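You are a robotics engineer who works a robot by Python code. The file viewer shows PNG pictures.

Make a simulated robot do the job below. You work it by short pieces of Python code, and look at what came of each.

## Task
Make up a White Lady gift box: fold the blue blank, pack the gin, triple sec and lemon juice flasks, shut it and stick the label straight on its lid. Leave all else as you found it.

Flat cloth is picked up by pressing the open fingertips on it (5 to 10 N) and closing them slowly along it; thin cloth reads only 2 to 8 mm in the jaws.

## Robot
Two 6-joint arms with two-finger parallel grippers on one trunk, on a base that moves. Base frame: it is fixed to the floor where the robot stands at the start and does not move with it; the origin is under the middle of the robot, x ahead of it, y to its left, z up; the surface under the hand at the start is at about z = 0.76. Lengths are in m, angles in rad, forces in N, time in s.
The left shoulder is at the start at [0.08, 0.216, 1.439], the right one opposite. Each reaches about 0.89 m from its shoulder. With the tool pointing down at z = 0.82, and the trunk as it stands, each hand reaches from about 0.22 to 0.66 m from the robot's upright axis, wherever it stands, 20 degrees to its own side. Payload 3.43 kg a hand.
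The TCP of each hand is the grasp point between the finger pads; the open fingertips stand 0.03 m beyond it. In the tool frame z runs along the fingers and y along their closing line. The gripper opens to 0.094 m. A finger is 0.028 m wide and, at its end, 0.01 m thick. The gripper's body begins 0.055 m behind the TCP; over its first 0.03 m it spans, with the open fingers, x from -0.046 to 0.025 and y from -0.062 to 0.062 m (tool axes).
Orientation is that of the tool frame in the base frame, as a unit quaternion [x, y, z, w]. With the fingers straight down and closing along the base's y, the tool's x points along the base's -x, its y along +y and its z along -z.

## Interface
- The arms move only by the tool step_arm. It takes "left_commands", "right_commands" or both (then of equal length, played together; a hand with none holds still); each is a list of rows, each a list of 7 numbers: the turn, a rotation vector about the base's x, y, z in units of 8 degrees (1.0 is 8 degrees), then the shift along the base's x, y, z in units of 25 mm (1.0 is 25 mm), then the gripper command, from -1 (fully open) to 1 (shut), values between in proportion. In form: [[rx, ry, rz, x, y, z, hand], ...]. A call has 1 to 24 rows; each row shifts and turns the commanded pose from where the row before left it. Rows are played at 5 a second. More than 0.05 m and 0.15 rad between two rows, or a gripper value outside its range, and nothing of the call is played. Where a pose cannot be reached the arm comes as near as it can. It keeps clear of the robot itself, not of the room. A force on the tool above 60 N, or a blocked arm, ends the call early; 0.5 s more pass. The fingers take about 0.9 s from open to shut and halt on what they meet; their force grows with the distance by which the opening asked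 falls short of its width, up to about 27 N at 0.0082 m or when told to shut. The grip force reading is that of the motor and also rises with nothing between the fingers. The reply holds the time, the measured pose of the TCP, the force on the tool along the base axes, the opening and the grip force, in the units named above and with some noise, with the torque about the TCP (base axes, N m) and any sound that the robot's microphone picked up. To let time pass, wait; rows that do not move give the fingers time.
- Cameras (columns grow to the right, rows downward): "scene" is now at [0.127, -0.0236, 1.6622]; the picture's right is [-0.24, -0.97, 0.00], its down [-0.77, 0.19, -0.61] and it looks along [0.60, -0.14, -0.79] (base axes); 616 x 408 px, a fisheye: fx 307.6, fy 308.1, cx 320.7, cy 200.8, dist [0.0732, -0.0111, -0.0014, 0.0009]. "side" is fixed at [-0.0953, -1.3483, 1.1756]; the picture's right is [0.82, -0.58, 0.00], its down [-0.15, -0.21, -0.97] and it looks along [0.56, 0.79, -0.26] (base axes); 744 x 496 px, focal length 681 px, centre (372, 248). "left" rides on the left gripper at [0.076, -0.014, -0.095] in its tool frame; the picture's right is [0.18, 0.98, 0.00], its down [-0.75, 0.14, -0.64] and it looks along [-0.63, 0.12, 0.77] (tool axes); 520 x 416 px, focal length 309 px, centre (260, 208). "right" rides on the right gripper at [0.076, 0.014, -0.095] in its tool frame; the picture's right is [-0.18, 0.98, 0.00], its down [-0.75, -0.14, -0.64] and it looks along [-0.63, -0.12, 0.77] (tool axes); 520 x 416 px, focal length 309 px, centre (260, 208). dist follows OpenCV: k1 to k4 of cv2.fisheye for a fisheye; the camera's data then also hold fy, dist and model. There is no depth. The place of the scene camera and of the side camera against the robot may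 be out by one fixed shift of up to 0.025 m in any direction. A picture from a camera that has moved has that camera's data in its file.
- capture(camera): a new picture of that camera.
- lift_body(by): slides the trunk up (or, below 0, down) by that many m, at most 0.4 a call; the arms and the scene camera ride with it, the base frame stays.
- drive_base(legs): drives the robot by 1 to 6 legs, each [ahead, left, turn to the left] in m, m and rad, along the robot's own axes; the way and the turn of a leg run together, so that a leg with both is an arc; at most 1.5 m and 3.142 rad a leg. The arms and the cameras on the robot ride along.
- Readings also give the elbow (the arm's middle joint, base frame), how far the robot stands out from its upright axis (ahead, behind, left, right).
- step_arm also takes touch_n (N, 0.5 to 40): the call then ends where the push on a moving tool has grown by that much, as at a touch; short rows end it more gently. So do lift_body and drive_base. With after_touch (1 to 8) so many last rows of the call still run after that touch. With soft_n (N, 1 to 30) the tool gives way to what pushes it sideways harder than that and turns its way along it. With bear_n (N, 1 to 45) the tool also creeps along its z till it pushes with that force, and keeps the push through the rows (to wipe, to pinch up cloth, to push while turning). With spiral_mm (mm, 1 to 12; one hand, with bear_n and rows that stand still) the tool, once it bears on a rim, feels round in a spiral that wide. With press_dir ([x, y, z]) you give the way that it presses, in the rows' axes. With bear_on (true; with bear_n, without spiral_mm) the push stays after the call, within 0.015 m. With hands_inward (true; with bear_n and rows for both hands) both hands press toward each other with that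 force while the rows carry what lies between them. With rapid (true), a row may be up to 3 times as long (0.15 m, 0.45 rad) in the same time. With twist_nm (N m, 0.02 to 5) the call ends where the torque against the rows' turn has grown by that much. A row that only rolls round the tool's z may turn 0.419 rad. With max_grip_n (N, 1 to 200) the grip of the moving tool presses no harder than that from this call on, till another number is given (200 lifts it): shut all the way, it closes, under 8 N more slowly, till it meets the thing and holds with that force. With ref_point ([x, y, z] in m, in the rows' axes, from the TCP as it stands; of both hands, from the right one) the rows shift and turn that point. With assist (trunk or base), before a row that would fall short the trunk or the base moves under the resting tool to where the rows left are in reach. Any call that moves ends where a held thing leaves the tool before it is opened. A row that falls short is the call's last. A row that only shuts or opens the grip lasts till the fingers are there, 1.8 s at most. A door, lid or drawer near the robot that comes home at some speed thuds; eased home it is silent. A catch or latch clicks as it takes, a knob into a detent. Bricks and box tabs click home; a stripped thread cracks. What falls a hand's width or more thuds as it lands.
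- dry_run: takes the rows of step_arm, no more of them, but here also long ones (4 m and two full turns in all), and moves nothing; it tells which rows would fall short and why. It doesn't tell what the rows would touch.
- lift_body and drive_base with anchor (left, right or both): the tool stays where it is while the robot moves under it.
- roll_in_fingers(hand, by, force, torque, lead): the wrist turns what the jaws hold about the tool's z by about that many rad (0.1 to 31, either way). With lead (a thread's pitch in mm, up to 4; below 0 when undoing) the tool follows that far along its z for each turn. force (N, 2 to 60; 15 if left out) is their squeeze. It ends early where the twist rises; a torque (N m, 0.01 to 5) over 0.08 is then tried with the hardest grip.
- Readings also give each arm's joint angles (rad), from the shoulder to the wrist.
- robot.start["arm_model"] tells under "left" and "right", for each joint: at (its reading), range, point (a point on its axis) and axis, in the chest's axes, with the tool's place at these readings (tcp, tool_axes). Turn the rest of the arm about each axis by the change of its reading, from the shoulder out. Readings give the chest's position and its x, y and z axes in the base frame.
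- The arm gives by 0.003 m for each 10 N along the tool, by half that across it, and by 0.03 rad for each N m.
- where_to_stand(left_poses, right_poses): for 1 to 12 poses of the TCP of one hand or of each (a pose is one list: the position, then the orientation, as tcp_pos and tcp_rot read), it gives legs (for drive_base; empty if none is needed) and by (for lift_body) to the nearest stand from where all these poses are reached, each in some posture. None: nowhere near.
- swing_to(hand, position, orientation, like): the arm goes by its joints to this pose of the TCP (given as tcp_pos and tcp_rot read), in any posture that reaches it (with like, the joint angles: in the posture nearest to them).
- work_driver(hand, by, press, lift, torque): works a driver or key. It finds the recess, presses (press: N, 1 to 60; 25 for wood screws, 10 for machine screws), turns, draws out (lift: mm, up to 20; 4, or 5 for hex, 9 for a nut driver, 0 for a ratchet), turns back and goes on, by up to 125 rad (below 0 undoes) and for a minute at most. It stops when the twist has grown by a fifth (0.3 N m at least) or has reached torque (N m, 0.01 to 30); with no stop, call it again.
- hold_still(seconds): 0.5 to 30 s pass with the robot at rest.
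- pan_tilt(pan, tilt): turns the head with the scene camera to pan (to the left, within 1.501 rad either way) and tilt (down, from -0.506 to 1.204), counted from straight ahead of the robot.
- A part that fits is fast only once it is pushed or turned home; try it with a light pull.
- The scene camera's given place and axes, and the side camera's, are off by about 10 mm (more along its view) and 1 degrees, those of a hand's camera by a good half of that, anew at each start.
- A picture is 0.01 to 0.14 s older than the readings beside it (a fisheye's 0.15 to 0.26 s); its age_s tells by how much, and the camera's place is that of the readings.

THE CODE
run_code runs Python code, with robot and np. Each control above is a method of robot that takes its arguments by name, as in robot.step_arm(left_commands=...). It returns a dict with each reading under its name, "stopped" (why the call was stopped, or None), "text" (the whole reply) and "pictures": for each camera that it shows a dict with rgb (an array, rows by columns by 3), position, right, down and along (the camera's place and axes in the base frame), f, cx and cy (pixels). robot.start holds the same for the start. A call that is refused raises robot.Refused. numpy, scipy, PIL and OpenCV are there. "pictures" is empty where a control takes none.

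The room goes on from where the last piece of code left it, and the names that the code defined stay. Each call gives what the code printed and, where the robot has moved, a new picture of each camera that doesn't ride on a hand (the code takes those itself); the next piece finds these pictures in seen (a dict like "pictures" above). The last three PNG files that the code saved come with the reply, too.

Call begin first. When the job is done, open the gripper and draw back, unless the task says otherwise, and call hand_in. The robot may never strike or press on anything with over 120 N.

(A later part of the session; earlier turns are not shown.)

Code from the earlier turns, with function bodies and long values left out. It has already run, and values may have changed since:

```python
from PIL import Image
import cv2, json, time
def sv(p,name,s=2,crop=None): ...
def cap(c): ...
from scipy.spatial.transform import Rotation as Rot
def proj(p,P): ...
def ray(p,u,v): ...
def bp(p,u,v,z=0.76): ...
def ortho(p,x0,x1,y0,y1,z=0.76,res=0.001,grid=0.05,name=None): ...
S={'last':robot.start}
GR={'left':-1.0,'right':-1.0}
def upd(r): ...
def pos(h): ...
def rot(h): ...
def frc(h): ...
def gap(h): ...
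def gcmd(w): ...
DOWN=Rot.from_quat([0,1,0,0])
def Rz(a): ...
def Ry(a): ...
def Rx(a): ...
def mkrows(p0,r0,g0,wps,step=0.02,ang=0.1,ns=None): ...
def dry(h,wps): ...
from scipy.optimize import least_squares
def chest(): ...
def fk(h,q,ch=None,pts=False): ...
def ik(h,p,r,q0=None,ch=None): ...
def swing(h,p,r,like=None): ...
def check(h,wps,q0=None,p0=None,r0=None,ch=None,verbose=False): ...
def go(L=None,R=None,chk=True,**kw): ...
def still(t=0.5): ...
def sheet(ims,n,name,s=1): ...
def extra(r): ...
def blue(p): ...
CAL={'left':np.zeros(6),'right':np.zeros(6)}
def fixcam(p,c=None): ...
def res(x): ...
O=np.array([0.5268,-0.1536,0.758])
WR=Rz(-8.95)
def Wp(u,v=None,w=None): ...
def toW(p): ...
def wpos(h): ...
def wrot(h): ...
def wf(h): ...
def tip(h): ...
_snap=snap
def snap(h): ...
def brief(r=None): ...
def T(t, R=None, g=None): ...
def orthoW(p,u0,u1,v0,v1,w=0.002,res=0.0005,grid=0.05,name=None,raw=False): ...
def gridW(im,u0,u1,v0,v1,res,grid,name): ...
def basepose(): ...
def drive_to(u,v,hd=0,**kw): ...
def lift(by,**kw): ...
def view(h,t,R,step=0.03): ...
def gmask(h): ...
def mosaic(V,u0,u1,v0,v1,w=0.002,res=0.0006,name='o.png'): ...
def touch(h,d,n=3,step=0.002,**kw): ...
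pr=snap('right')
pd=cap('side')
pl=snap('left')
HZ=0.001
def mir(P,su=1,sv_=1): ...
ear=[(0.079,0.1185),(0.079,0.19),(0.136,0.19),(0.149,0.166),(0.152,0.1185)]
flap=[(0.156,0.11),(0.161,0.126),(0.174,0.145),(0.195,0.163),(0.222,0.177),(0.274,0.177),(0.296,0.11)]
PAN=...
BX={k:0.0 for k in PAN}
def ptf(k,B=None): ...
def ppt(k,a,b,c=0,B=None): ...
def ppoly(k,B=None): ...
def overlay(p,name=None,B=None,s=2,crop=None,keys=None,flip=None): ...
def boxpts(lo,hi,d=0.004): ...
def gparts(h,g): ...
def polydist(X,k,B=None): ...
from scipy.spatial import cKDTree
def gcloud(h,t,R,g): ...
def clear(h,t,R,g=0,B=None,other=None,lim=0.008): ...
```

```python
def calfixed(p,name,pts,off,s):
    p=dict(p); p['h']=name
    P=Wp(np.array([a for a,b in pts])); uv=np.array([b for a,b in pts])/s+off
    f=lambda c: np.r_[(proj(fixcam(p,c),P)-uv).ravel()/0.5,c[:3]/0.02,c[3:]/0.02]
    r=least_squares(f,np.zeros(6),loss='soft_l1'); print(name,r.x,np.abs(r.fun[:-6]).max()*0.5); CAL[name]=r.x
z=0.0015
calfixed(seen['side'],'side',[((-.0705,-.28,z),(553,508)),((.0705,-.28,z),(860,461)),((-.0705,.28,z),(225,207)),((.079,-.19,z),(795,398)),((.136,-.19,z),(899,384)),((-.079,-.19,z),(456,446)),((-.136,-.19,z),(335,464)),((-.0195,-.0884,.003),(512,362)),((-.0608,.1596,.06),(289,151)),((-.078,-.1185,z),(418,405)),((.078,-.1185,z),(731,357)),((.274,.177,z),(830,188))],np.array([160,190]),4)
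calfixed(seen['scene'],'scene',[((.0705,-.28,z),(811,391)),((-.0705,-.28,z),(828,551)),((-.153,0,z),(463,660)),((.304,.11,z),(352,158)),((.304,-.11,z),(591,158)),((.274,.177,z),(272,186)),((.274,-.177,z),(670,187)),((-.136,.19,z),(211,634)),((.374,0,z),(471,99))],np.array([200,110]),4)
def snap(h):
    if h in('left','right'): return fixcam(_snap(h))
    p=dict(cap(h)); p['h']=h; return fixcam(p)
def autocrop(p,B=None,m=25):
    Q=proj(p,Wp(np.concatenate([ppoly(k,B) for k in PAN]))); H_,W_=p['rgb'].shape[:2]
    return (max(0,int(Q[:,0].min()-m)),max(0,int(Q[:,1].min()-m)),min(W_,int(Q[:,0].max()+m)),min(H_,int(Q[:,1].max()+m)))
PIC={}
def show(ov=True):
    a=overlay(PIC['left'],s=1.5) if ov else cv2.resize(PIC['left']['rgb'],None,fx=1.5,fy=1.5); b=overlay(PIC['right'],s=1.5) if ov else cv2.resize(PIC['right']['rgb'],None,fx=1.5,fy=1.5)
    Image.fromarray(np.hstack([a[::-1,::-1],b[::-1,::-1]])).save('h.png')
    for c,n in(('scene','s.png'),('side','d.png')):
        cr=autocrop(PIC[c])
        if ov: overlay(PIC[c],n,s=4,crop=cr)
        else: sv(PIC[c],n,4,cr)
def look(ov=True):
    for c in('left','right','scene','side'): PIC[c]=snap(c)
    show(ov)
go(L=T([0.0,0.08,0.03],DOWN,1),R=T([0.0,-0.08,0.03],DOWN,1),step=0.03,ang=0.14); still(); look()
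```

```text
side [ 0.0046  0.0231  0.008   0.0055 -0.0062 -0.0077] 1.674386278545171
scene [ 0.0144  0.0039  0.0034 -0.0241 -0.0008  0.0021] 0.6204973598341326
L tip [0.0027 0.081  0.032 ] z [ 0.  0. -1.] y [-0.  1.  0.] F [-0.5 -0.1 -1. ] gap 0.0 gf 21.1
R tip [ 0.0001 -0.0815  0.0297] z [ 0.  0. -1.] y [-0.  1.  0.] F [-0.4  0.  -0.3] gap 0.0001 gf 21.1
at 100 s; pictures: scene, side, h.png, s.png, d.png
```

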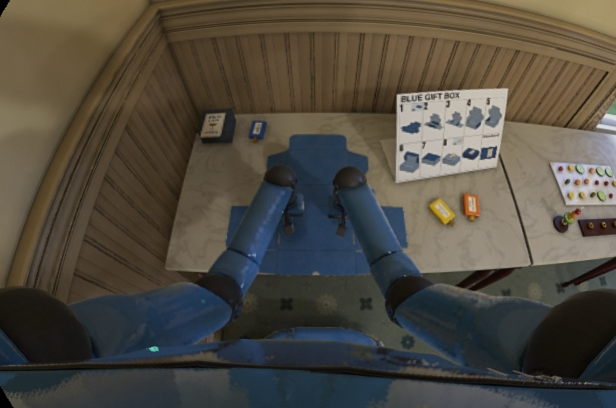

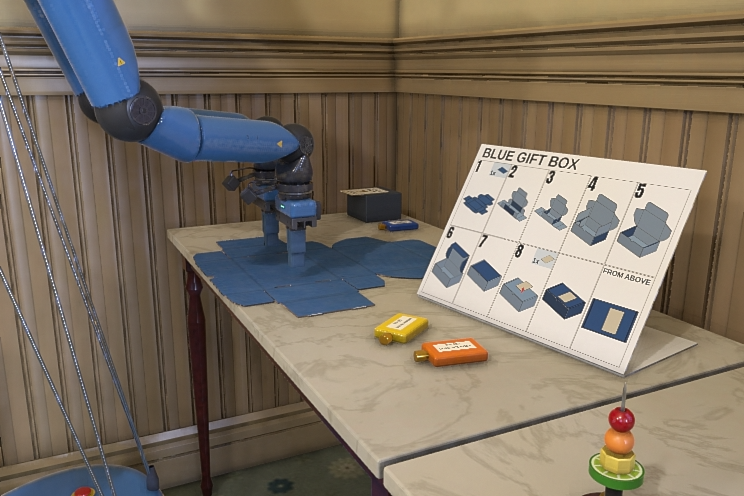

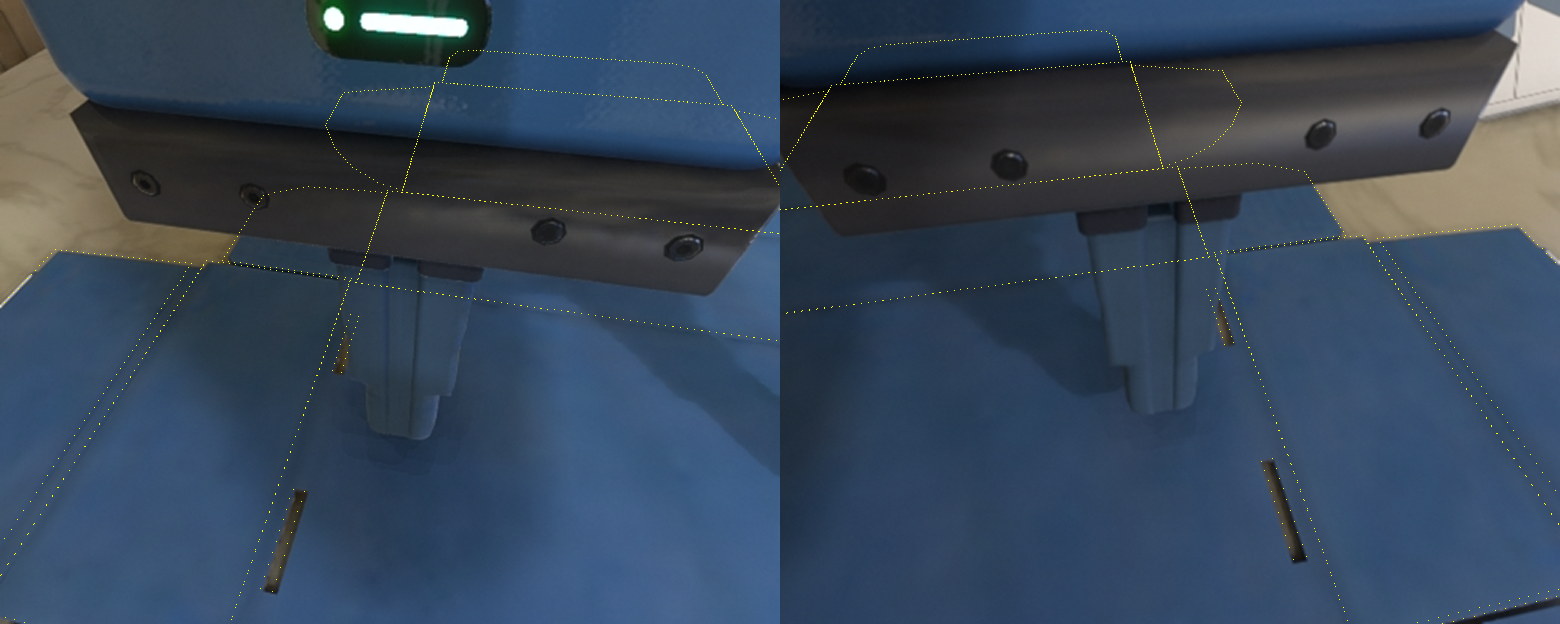

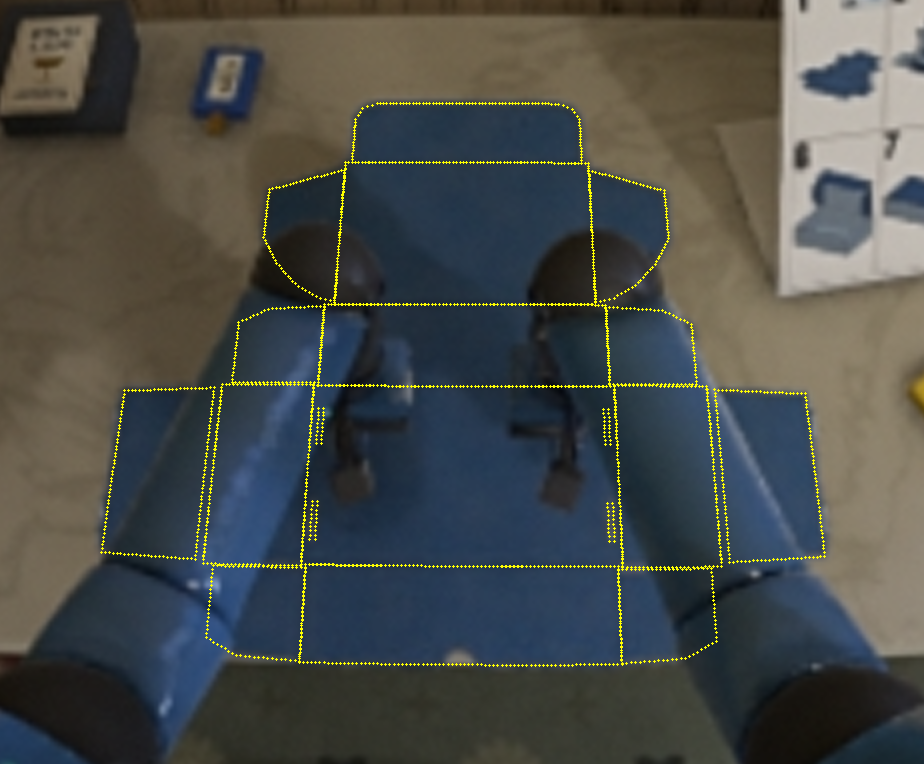

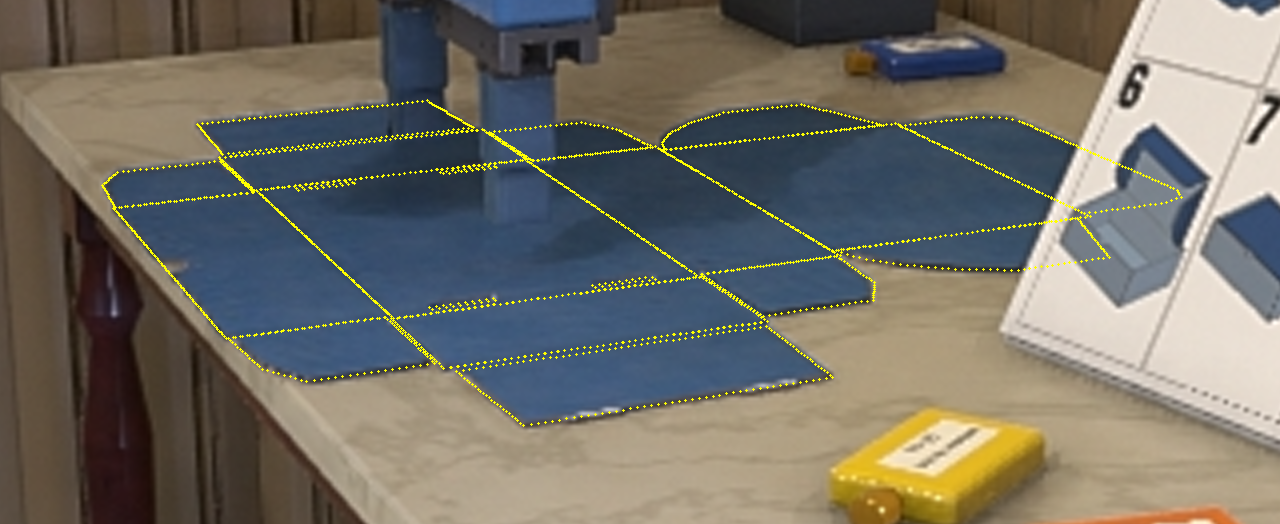

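```python
def raw(L=None,R=None,**kw):
    a={}
    if L is not None: a['left_commands']=[[float(x) for x in q] for q in L]
    if R is not None: a['right_commands']=[[float(x) for x in q] for q in R]
    r=upd(robot.step_arm(**a,**kw)); extra(r); return r
def row(d,g): return [0,0,0]+list(WR.apply(d)/0.025)+[g]
for d in ([0,0,0],[0,0,0.01],[0,0,-0.01],[0.01,0,0],[-0.01,0,0],[0,0.01,0],[0,-0.01,0],[-0.001,0,0],[-0.001,0,0],[0,0,0]):
    raw([row(d,1)],[row(d,1)]); print(d,tip('left'),tip('right'),S['last']['clock'])
```

```text
[0, 0, 0] [0.0025 0.0809 0.0319] [-0.0007 -0.0806  0.029 ] 101.0
[0, 0, 0.01] [0.0011 0.0809 0.0402] [-0.0011 -0.0789  0.0408] 101.7
[0, 0, -0.01] [0.0021 0.0834 0.0304] [ 0.0012 -0.0796  0.0293] 102.3
[0.01, 0, 0] [0.0116 0.0837 0.0316] [ 0.0093 -0.0811  0.0278] 103.0
[-0.01, 0, 0] [0.0017 0.0823 0.0327] [-0.0006 -0.0799  0.0301] 103.8
[0, 0.01, 0] [0.0006 0.0926 0.0316] [-0.0007 -0.07    0.0275] 104.5
[0, -0.01, 0] [0.0004 0.0833 0.0314] [-0.0009 -0.0808  0.0291] 105.1
[-0.001, 0, 0] [-0.0002  0.0824  0.0299] [-0.0019 -0.0804  0.0293] 105.7
[-0.001, 0, 0] [-0.0003  0.0821  0.0309] [-0.0018 -0.0802  0.0293] 106.2
[0, 0, 0] [-0.0006  0.0822  0.0308] [-0.0018 -0.0802  0.0294] 106.5
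at 107 s; pictures: scene, side
```

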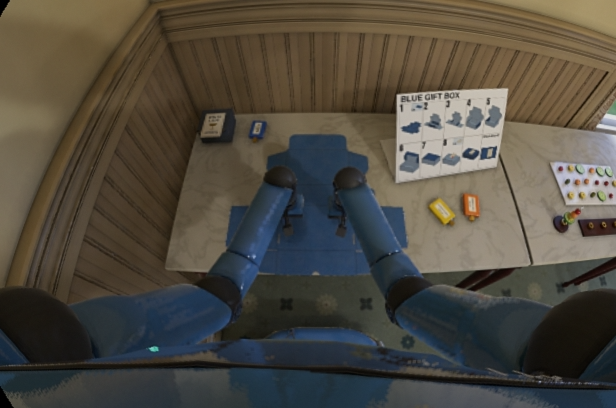

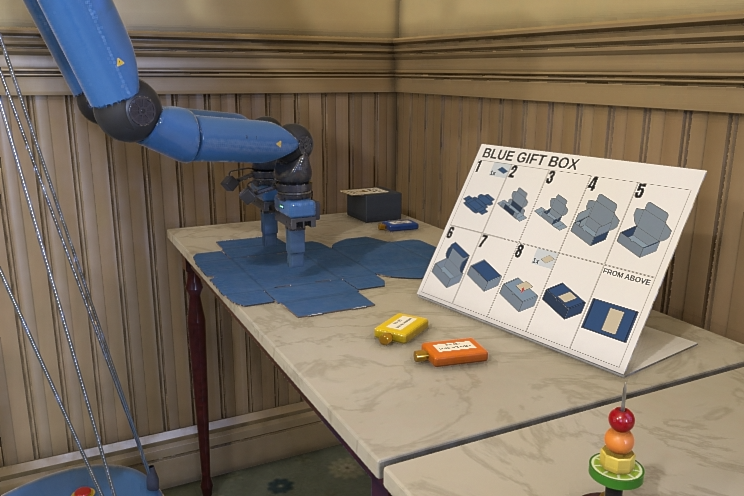

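```python
CMD={h:[pos(h),rot(h)] for h in('left','right')}
def resync(hs=('left','right')):
    for h in ([hs] if isinstance(hs,str) else hs): CMD[h]=[pos(h),rot(h)]
def go(L=None,R=None,step=0.02,ang=0.1,hold=0,quiet=False,chk=True,free=False,**kw):
    d={h:([w] if isinstance(w,tuple) else w) for h,w in(('left',L),('right',R)) if w is not None}
    if chk:
        for h,w in d.items():
            if not check(h,w): raise RuntimeError('unreachable')
    res={h:mkrows(*CMD[h],GR[h],w,step,ang) for h,w in d.items()}
    if len(d)==2:
        assert len(d['left'])==len(d['right'])
        ns=np.maximum(res['left'][1],res['right'][1]); res={h:mkrows(*CMD[h],GR[h],w,step,ang,ns) for h,w in d.items()}
    rows={h:v[0]+[[0]*6+[v[0][-1][6]]]*hold for h,v in res.items()}
    n=len(next(iter(rows.values()))); bad=False
    for i in range(0,n,24):
        r=upd(robot.step_arm(**{h+'_commands':[[float(x) for x in q] for q in v[i:i+24]] for h,v in rows.items()},**kw)); extra(r)
        for h,v in rows.items():
            GR[h]=v[i:i+24][-1][6]
            for q in v[i:i+24]: CMD[h]=[CMD[h][0]+np.array(q[3:6])*0.025,Rot.from_rotvec(np.array(q[:3])*np.radians(8))*CMD[h][1]]
        if r['stopped'] or 'out of reach' in r['text']: bad=True; break
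    for h in d:
        if bad or 'bear_n' in kw or 'soft_n' in kw: resync(h)
        elif np.linalg.norm(frc(h))<1.6 or free:
            CMD[h][0]=CMD[h][0]+0.3*(pos(h)-CMD[h][0]); CMD[h][1]=Rot.from_rotvec(0.3*(rot(h)*CMD[h][1].inv()).as_rotvec())*CMD[h][1]
    r['bad']=bad
    if not quiet: brief(r)
    return r
def mv(h,w,**kw): return go(**{h[0].upper():w},**kw)
def rel(h,d,g=None): return (CMD[h][0]+WR.apply(d),None,g)
def touch(h,d,n=3,step=0.002,**kw):
    r=mv(h,rel(h,d),step=step,touch_n=n,quiet=True,**kw); print(h,'touch:',bool(r['stopped']),tip(h),wf(h).round(1)); return r
_dt,_lf,_sw=drive_to,lift,swing
def drive_to(*a,**k): r=_dt(*a,**k); resync(); return r
def lift(*a,**k): r=_lf(*a,**k); resync(); return r
def swing(h,*a,**k): r=_sw(h,*a,**k); resync(h); return r
go(L=T([0.02,0.08,0.008],DOWN,1),R=T([0.02,-0.08,0.008],DOWN,1),step=0.01)
go(L=T([0.02,0.08,0.000],DOWN,1),R=T([0.02,-0.08,0.000],DOWN,1),step=0.002,hold=3)
```

```text
L tip [0.0208 0.0808 0.0096] z [-0.01  0.   -1.  ] y [0. 1. 0.] F [-0.4 -0.7  0.9] gap 0.0 gf 20.8
R tip [ 0.0209 -0.0796  0.007 ] z [ 0. -0. -1.] y [ 0.  1. -0.] F [-0.1 -0.4 -0.1] gap 0.0001 gf 21.0
L tip [0.0205 0.0798 0.0032] z [ 0.  0. -1.] y [-0.  1.  0.] F [-1.7  1.1  7. ] gap 0.0 gf 20.7
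R tip [ 0.0191 -0.081   0.0036] z [ 0.   -0.01 -1.  ] y [ 0.    1.   -0.01] F [-0.2 -3.5  5.3] gap 0.0001 gf 20.9
at 110 s; pictures: scene, side
```

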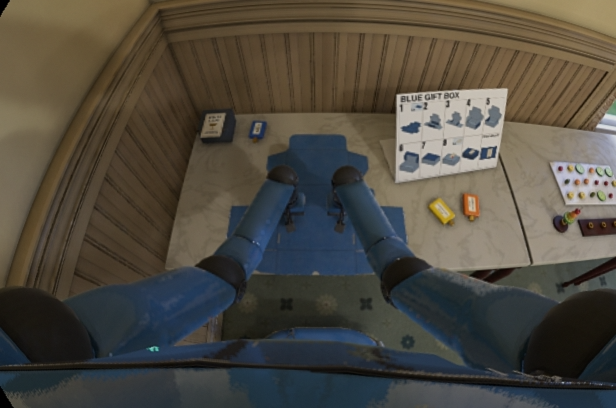

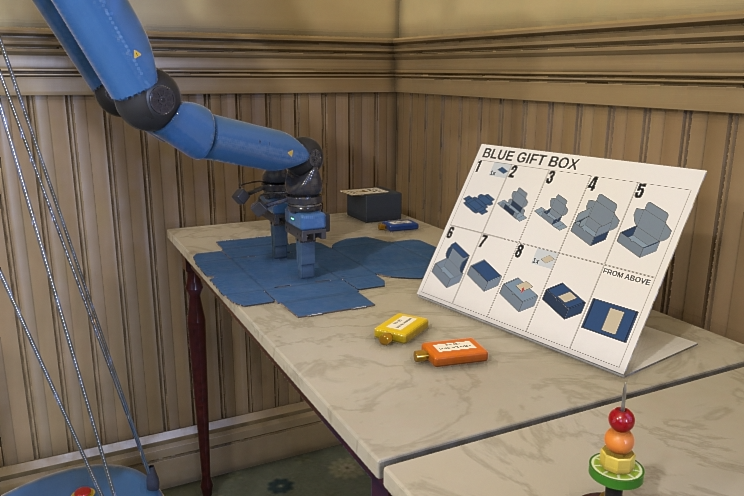

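```python
go(L=rel('left',[-0.03,0,0]),R=rel('right',[-0.03,0,0]),step=0.004,hold=3)
print(S['last']['left_joint angles'])
BX['u']=-0.03; look()
```

```text
L tip [-0.0089  0.08    0.0028] z [ 0.  0. -1.] y [0. 1. 0.] F [4.7 2.5 9.4] gap 0.0 gf 21.3
R tip [-0.0082 -0.0811  0.0014] z [ 0. -0. -1.] y [ 0.  1. -0.] F [ 4.3 -2.3  7.8] gap 0.0001 gf 21.3
[-0.321, 0.257, 0.0, 1.115, -0.002, -1.368, 0.314]
at 112 s; pictures: scene, side, h.png, s.png, d.png
```

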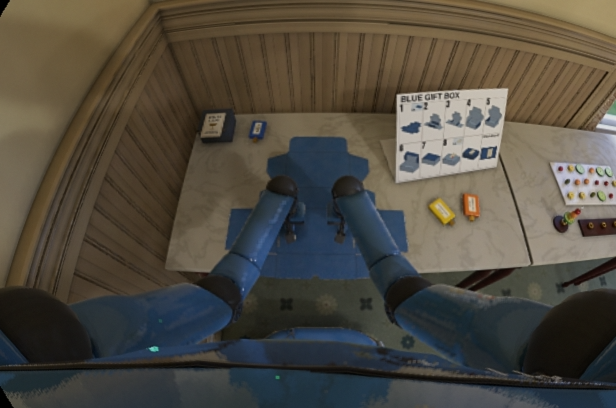

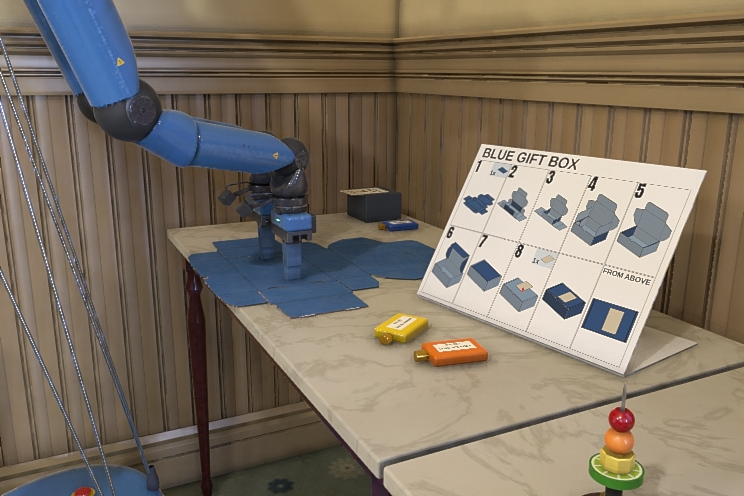

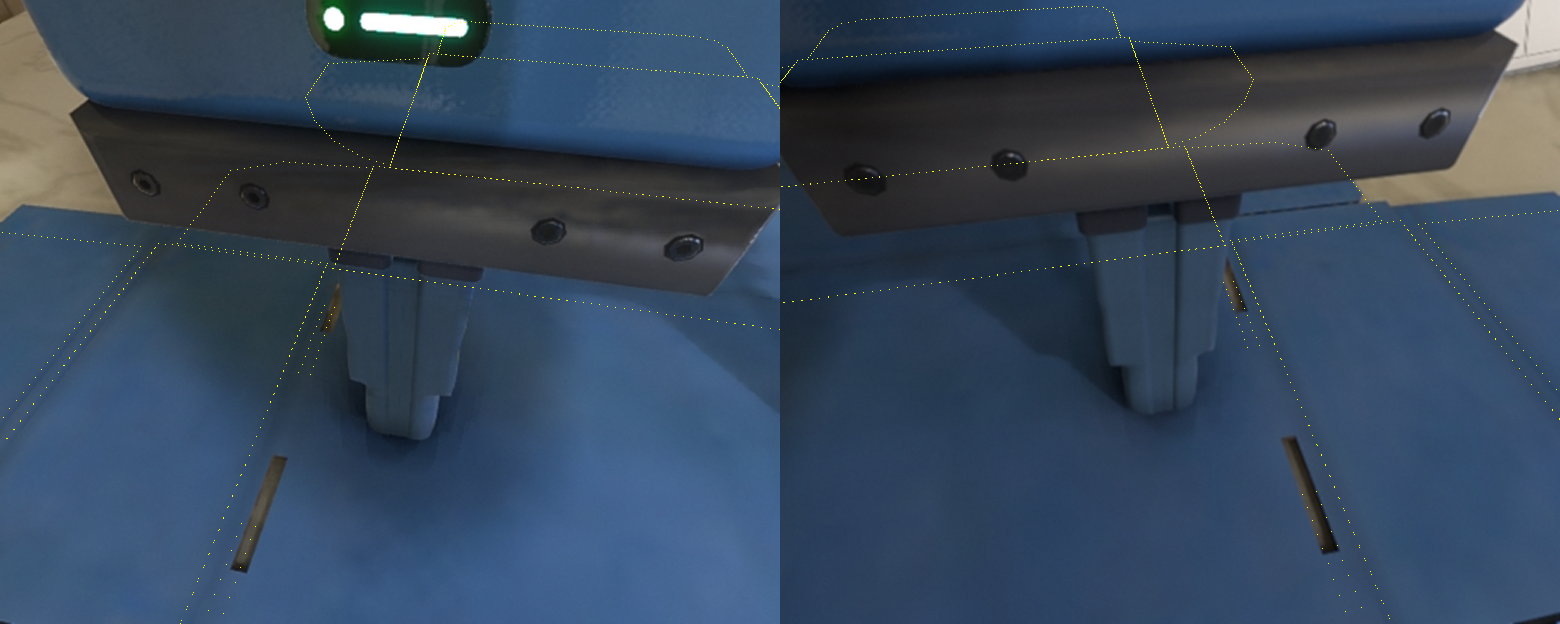

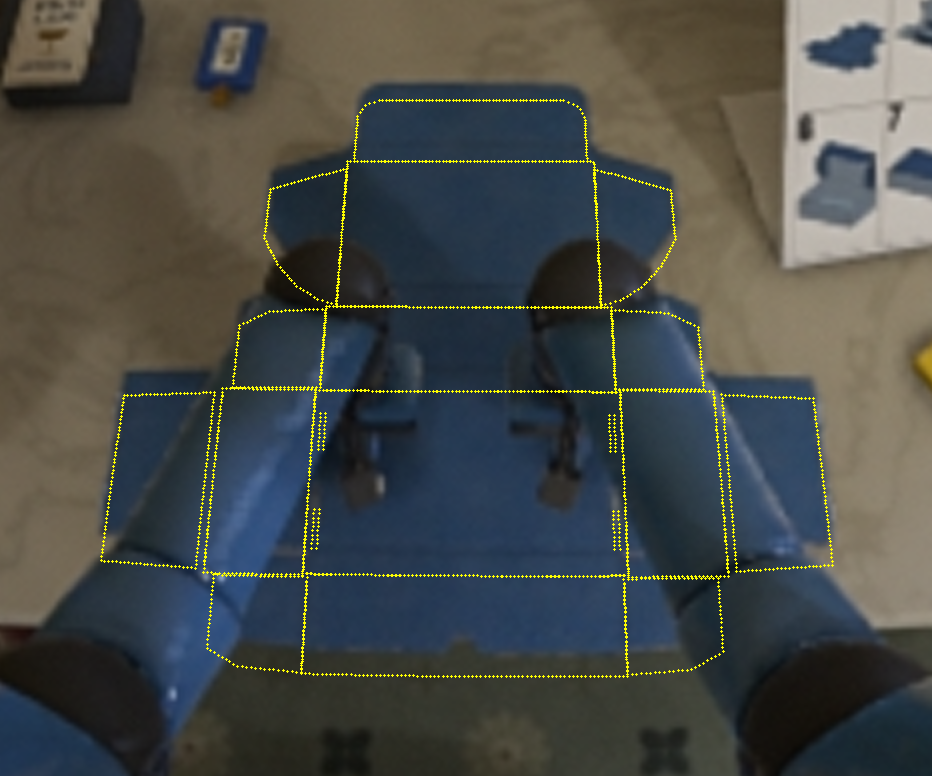

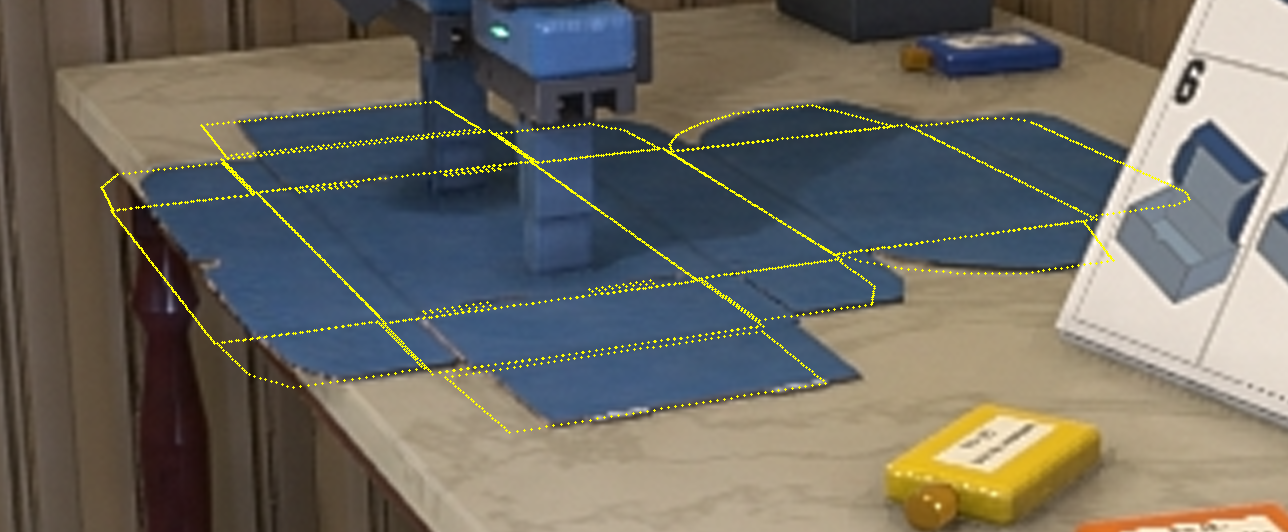

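```python
CROP={}
def show(ov=True):
    f=lambda c: overlay(PIC[c],s=1.5) if ov else cv2.resize(PIC[c]['rgb'],None,fx=1.5,fy=1.5,interpolation=cv2.INTER_CUBIC)
    Image.fromarray(np.hstack([f('left')[::-1,::-1],f('right')[::-1,::-1]])).save('h.png')
    for c,n in(('scene','s.png'),('side','d.png')):
        cr=CROP[c]=autocrop(PIC[c])
        if ov: overlay(PIC[c],n,s=4,crop=cr)
        else: sv(PIC[c],n,4,cr)
def pix(im,x,y):
    if im=='h':
        c='left' if x<780 else 'right'; return PIC[c],(780-x%780)/1.5,(624-y)/1.5
    c={'s':'scene','d':'side'}[im]; return PIC[c],CROP[c][0]+x/4,CROP[c][1]+y/4
def fit(obs,free):
    def f(x):
        B=dict(BX); B.update(zip(free,x)); e=[]
        for k,a,b,im,px,py in obs:
            p,u,v=pix(im,px,py); P=Wp(ppt(k,a,b,0,B)); d=ray(p,u,v); q=P-p['position']
            e.append((q-d*(q@d))*1000*(1 if im=='h' else 0.4))
        return np.ravel(e)
    r=least_squares(f,[BX[k] for k in free],x_scale=[0.001 if k in'uv' else 1 for k in free],diff_step=None)
    BX.update(zip(free,r.x)); print({k:round(BX[k],4) for k in free},'res mm',np.linalg.norm(r.fun.reshape(-1,3),axis=1).round(1))
HZ=0.0015
fit([('base',-.056,.1145,'h',239,571),('base',-.025,.1145,'h',280,457),('base',-.056,-.1145,'h',1330,551),('base',-.025,-.1145,'h',1289,437),('base',.025,-.1145,'h',1241,311),('base',.025,.1145,'h',327,332)],['u','v','yaw'])
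go(L=T([0.0,0.09,0.04],DOWN,1),R=T([0.0,-0.09,0.04],DOWN,1),quiet=True)
lift(-0.05)
go(L=T([-0.10,0.10,0.05],DOWN,1),R=T([0.025,-0.085,0.012],DOWN,1),quiet=True)
go(R=T([0.025,-0.085,0.0],DOWN,1),step=0.003,hold=2)
R45=Ry(-40)*DOWN
def Tc(c,R,loc,g=None):
    # waypoint that puts the tool point loc (from the fingertip centre, tool axes) at c
    return T(np.asarray(c)-R.apply(loc),R,g)
print(clear('left',np.array([-0.156,0.075,-0.01])-R45.apply([-.014,0,0]),R45,other=True))
go(L=[Tc([-0.19,0.075,0.04],R45,[-.014,0,0],1),Tc([-0.19,0.075,-0.012],R45,[-.014,0,0],1),Tc([-0.154,0.075,-0.012],R45,[-.014,0,0],1)],step=0.012)
look()
```

```text
{'u': np.float64(-0.012), 'v': np.float64(-0.0014), 'yaw': np.float64(-0.791)} res mm [1.4 1.1 1.1 0.9 1.4 1.2]
  >> stops so far: 1, the hardest at 80 N
  >> stopped: the force on the tool passed its limit at 80 N (the readings are from after the stop); the commanded pose is now the measured one
chest [0.0341, -0.0791, 1.4061] the force on the tool passed its limit at 80 N (the readings are from after the stop); the commanded pose is now the measured one
  >> stops so far: 1, the hardest at 80 N
  >> stops so far: 1, the hardest at 80 N
L tip [-0.1011  0.1005  0.0486] z [ 0.  0. -1.] y [0. 1. 0.] F [ 0.6 -0.6  0.6] gap 0.0 gf 0.1
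R tip [ 0.0245 -0.0867  0.0028] z [ 0.  0. -1.] y [-0.  1.  0.] F [-2.7 -1.3  8. ] gap 0.0001 gf 21.0
['f+-front 1', 'f--front 1']
  >> left hand out of reach, approached as far as the arm can: row 12 (row 12: the arm would meet the robot's body; short by 0.007 m and 0.0 rad)
  >> stops so far: 1, the hardest at 80 N
L tip [-0.1987  0.0754  0.0276] z [ 0.63  0.   -0.78] y [-0.01  1.   -0.  ] F [-0.3 -1.2  0.6] gap 0.0 gf 0.1
R tip [ 0.0245 -0.0867  0.0028] z [ 0.  0. -1.] y [-0.  1.  0.] F [-1.1 -0.5  7. ] gap 0.0001 gf 21.4
at 120 s; hardest force stop 80 N; pictures: scene, side, h.png, s.png, d.png
```

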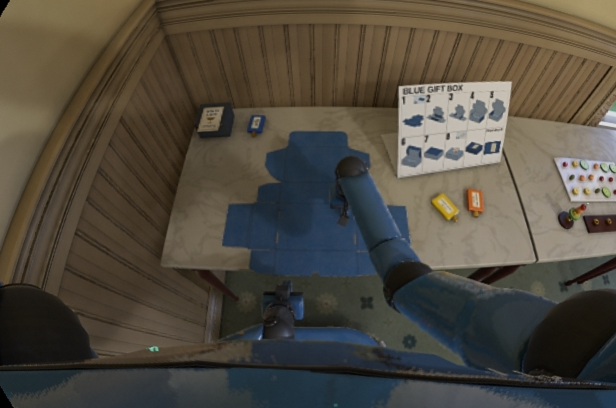

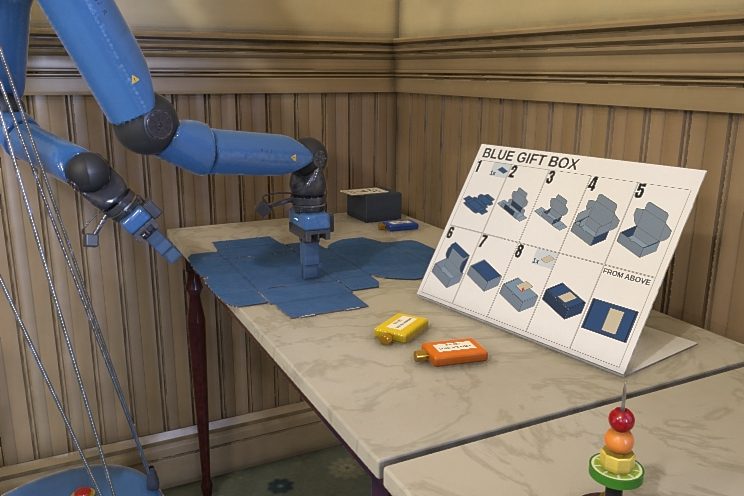

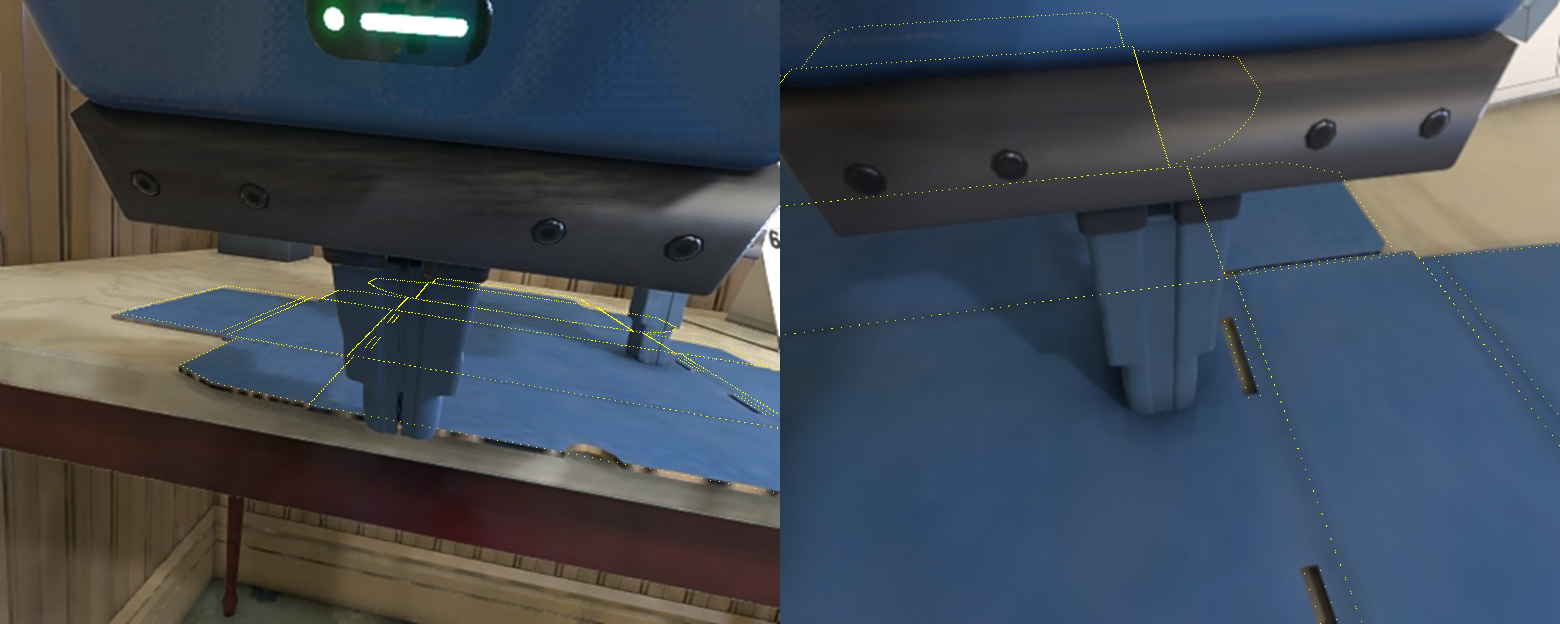

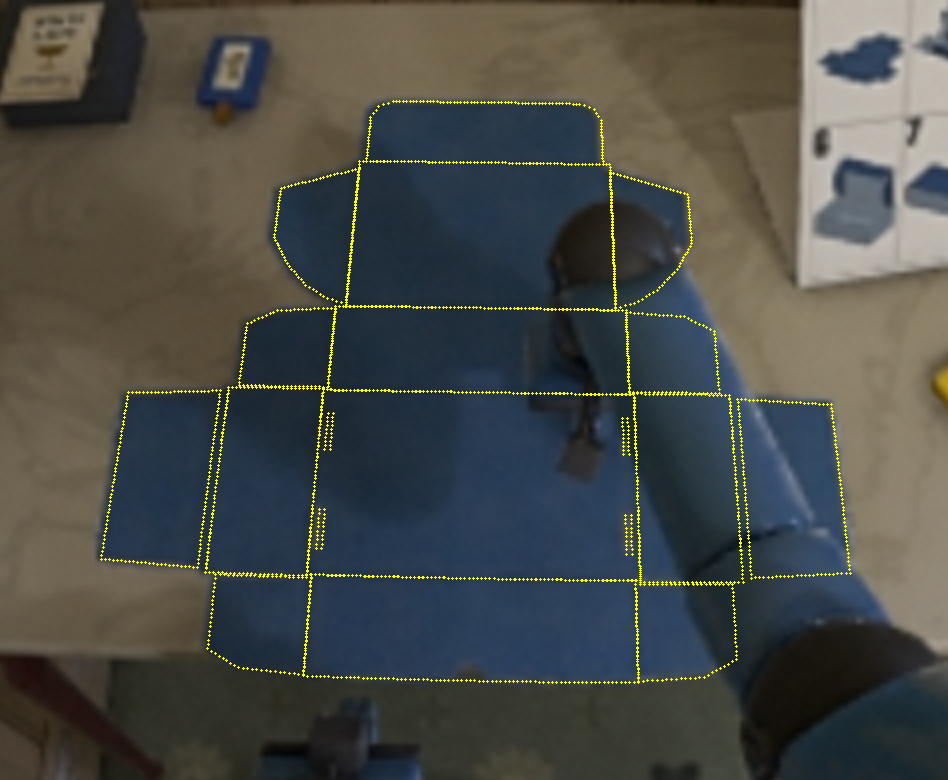

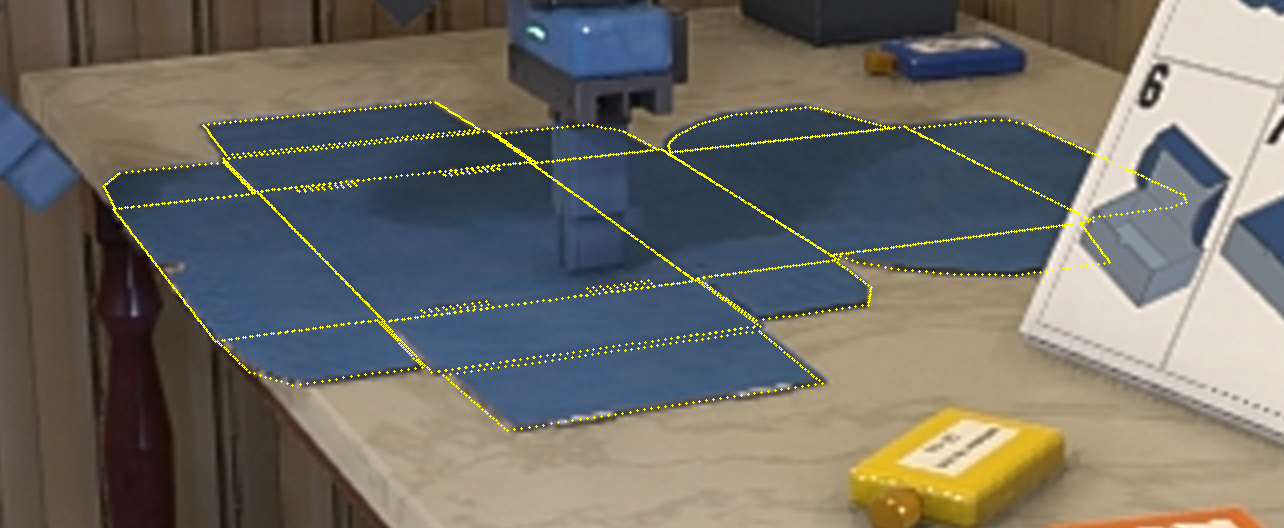

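```python
def extra(r):
    keys=('clock','left_','right_','trunk travel','robot x','stands out','chest ','head pan','left joints allow','right joints allow','stops so far')
    for l in r['text'].split('\n'):
        if l.strip() and not l.startswith(keys): print('  >>',l)
def lift(by,**k):
    if by<0 and 'anchor' not in k: assert min(tip('left')[2],tip('right')[2])+by>0.12,'hands too low'
    r=_lf(by,**k); resync(); return r
_go2=go
def go(*a,**k):
    r=_go2(*a,**k)
    if r['bad'] and 'touch_n' not in k and 'twist_nm' not in k and not k.get('bear_n'): raise RuntimeError('move ended early')
    return r
go(R=T([0.025,-0.085,0.04],DOWN,1),quiet=True)
drive_to(-0.57,0,0)
go(R=T([0.025,-0.085,0.012],DOWN,1),quiet=True)
go(R=T([0.025,-0.085,0.0],DOWN,1),step=0.003,hold=2)
go(L=[Tc([-0.19,0.075,-0.012],R45,[-.014,0,0],1),Tc([-0.154,0.075,-0.012],R45,[-.014,0,0],1)],step=0.012)
print(S['last']['left_joint angles'],S['last']['right_joint angles'])
look()
```

```text
base [-0.568 -0.002  0.241] None
L tip [-0.2687  0.0765  0.027 ] z [ 0.63  0.01 -0.78] y [-0.01  1.    0.  ] F [-0.5  0.   0.5] gap 0.0 gf 0.2
R tip [ 0.026  -0.0851  0.0035] z [ 0.  0. -1.] y [-0.  1.  0.] F [-2.3 -1.6  7.8] gap 0.0001 gf 21.2
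L tip [-0.1627  0.0724 -0.023 ] z [ 0.64  0.   -0.77] y [-0.  1. -0.] F [-0.5  0.2 -0.6] gap 0.0 gf 0.0
R tip [ 0.0261 -0.0851  0.0035] z [ 0.  0. -1.] y [-0.  1.  0.] F [-2.7 -0.8  7.9] gap 0.0001 gf 21.4
[-0.693, -0.281, 0.0, 1.548, -0.609, -0.796, 1.021] [-0.243, 0.618, 0.0, 0.634, 0.0, -1.251, 0.25]
at 128 s; pictures: scene, side, h.png, s.png, d.png
```

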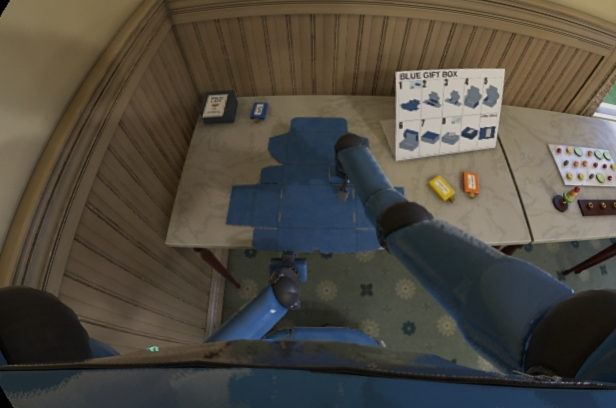

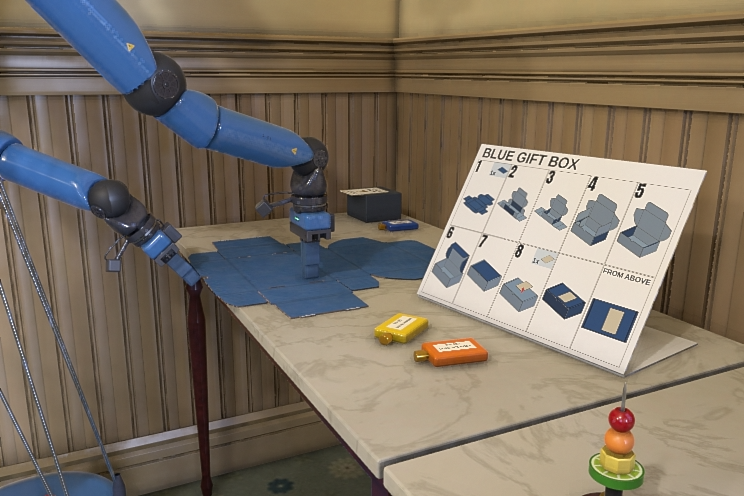

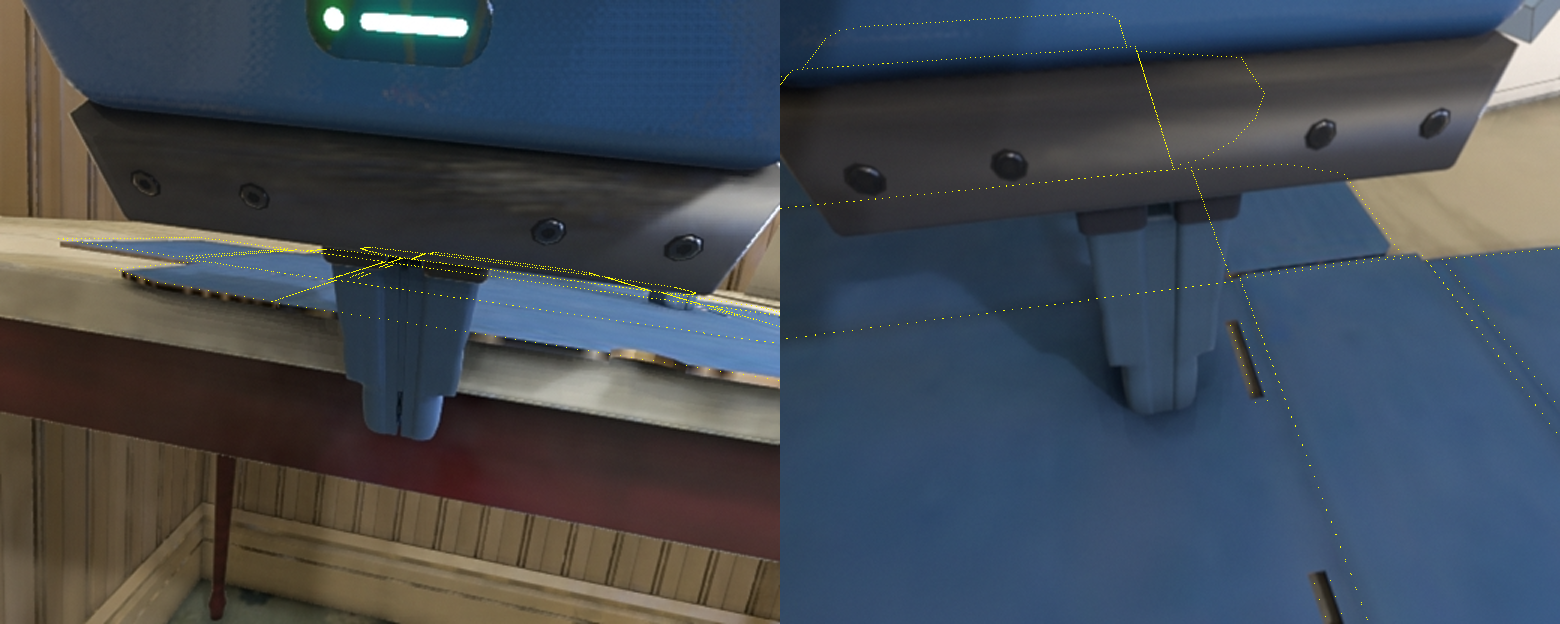

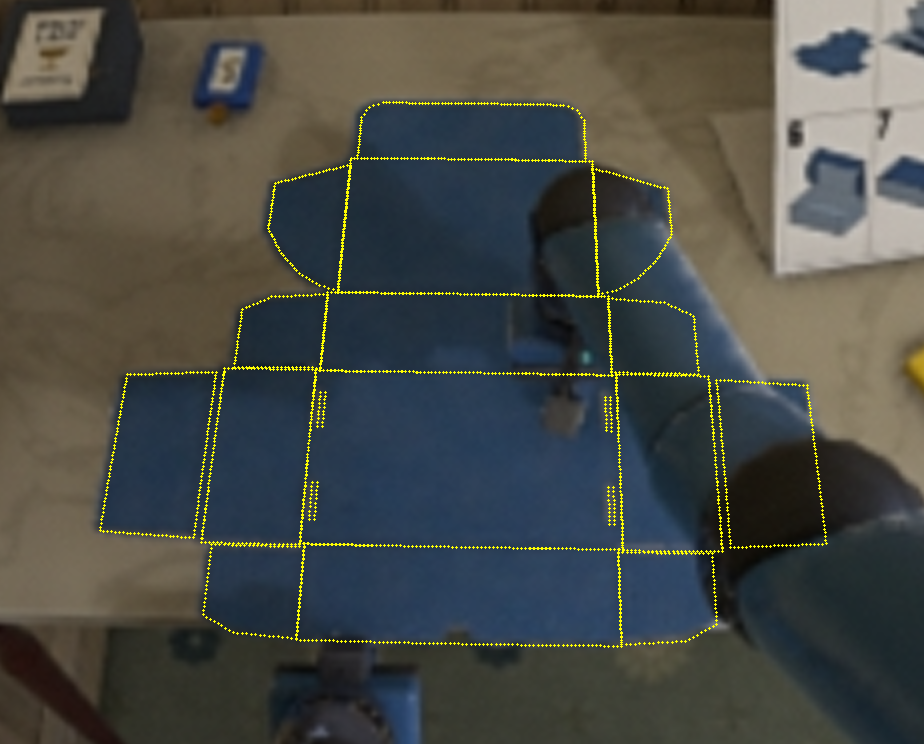

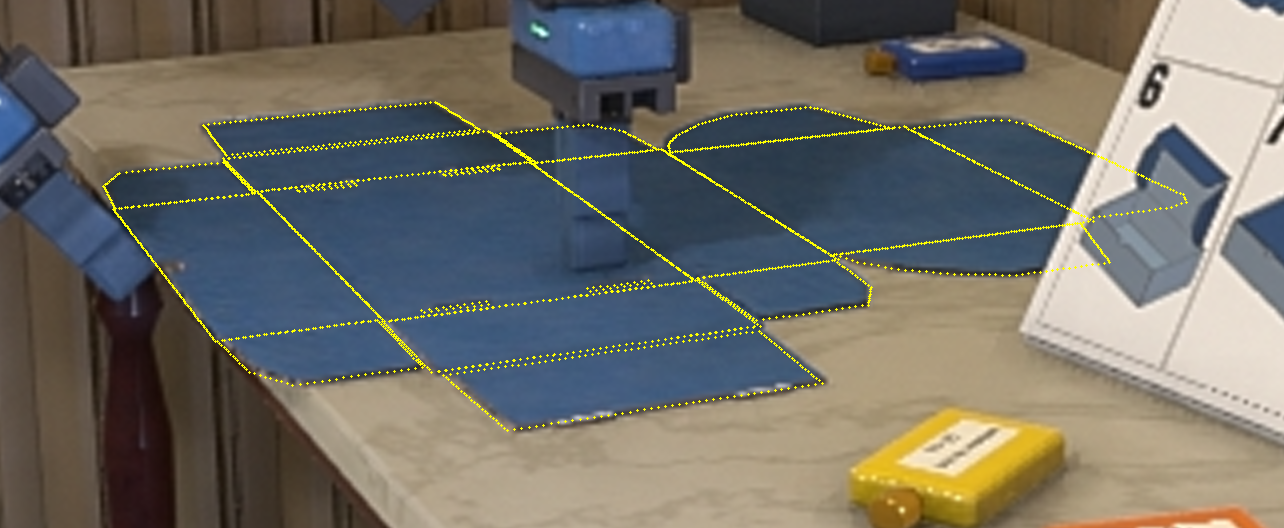

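```python
def Bp(u,v,w): return Rz(BX['yaw']).apply([u,v,0])+np.array([BX['u'],BX['v'],w])
def BR(): return Rz(BX['yaw'])
def fw(phi,r=0.06,v=0.075): 
    a=np.radians(phi); return Bp(-0.0765-r*np.cos(a)-0.0015*np.sin(a),v,HZ+r*np.sin(a)-0.0015*np.cos(a))
C=[-.014,0,0]
go(L=[Tc([-0.153,0.075,0.005],R45,C,1),Tc([-0.146,0.075,0.022],R45,C,1)],step=0.005,hold=4)
for a in (45,65,90):
    go(L=[Tc(fw(x),R45,C,1) for x in (a-10,a)],step=0.006,quiet=True); r=still(1.5); print(a,wf('left'),r['left_ft_torque'],wf('right'))
BX['front']=90; look()
```

```text
L tip [-0.1579  0.0724  0.0118] z [ 0.64  0.01 -0.77] y [-0.01  1.    0.  ] F [-3.7  2.2 -1.4] gap 0.0 gf 0.1
R tip [ 0.0287 -0.0848  0.0049] z [ 0.  0. -1.] y [0. 1. 0.] F [ 1.6 -0.8 11.8] gap 0.0001 gf 21.0
45 [-2.9775  3.4791 -2.1   ] [0.03, 0.05, 0.06] [ 2.5893  0.914  11.1   ]
65 [-3.6954  2.2525 -2.    ] [0.1, 0.08, 0.08] [ 4.0656  0.5391 10.2   ]
90 [-2.349   2.0596 -2.4   ] [0.07, 0.08, 0.06] [5.1989 0.4138 8.5   ]
at 139 s; pictures: scene, side, h.png, s.png, d.png
```

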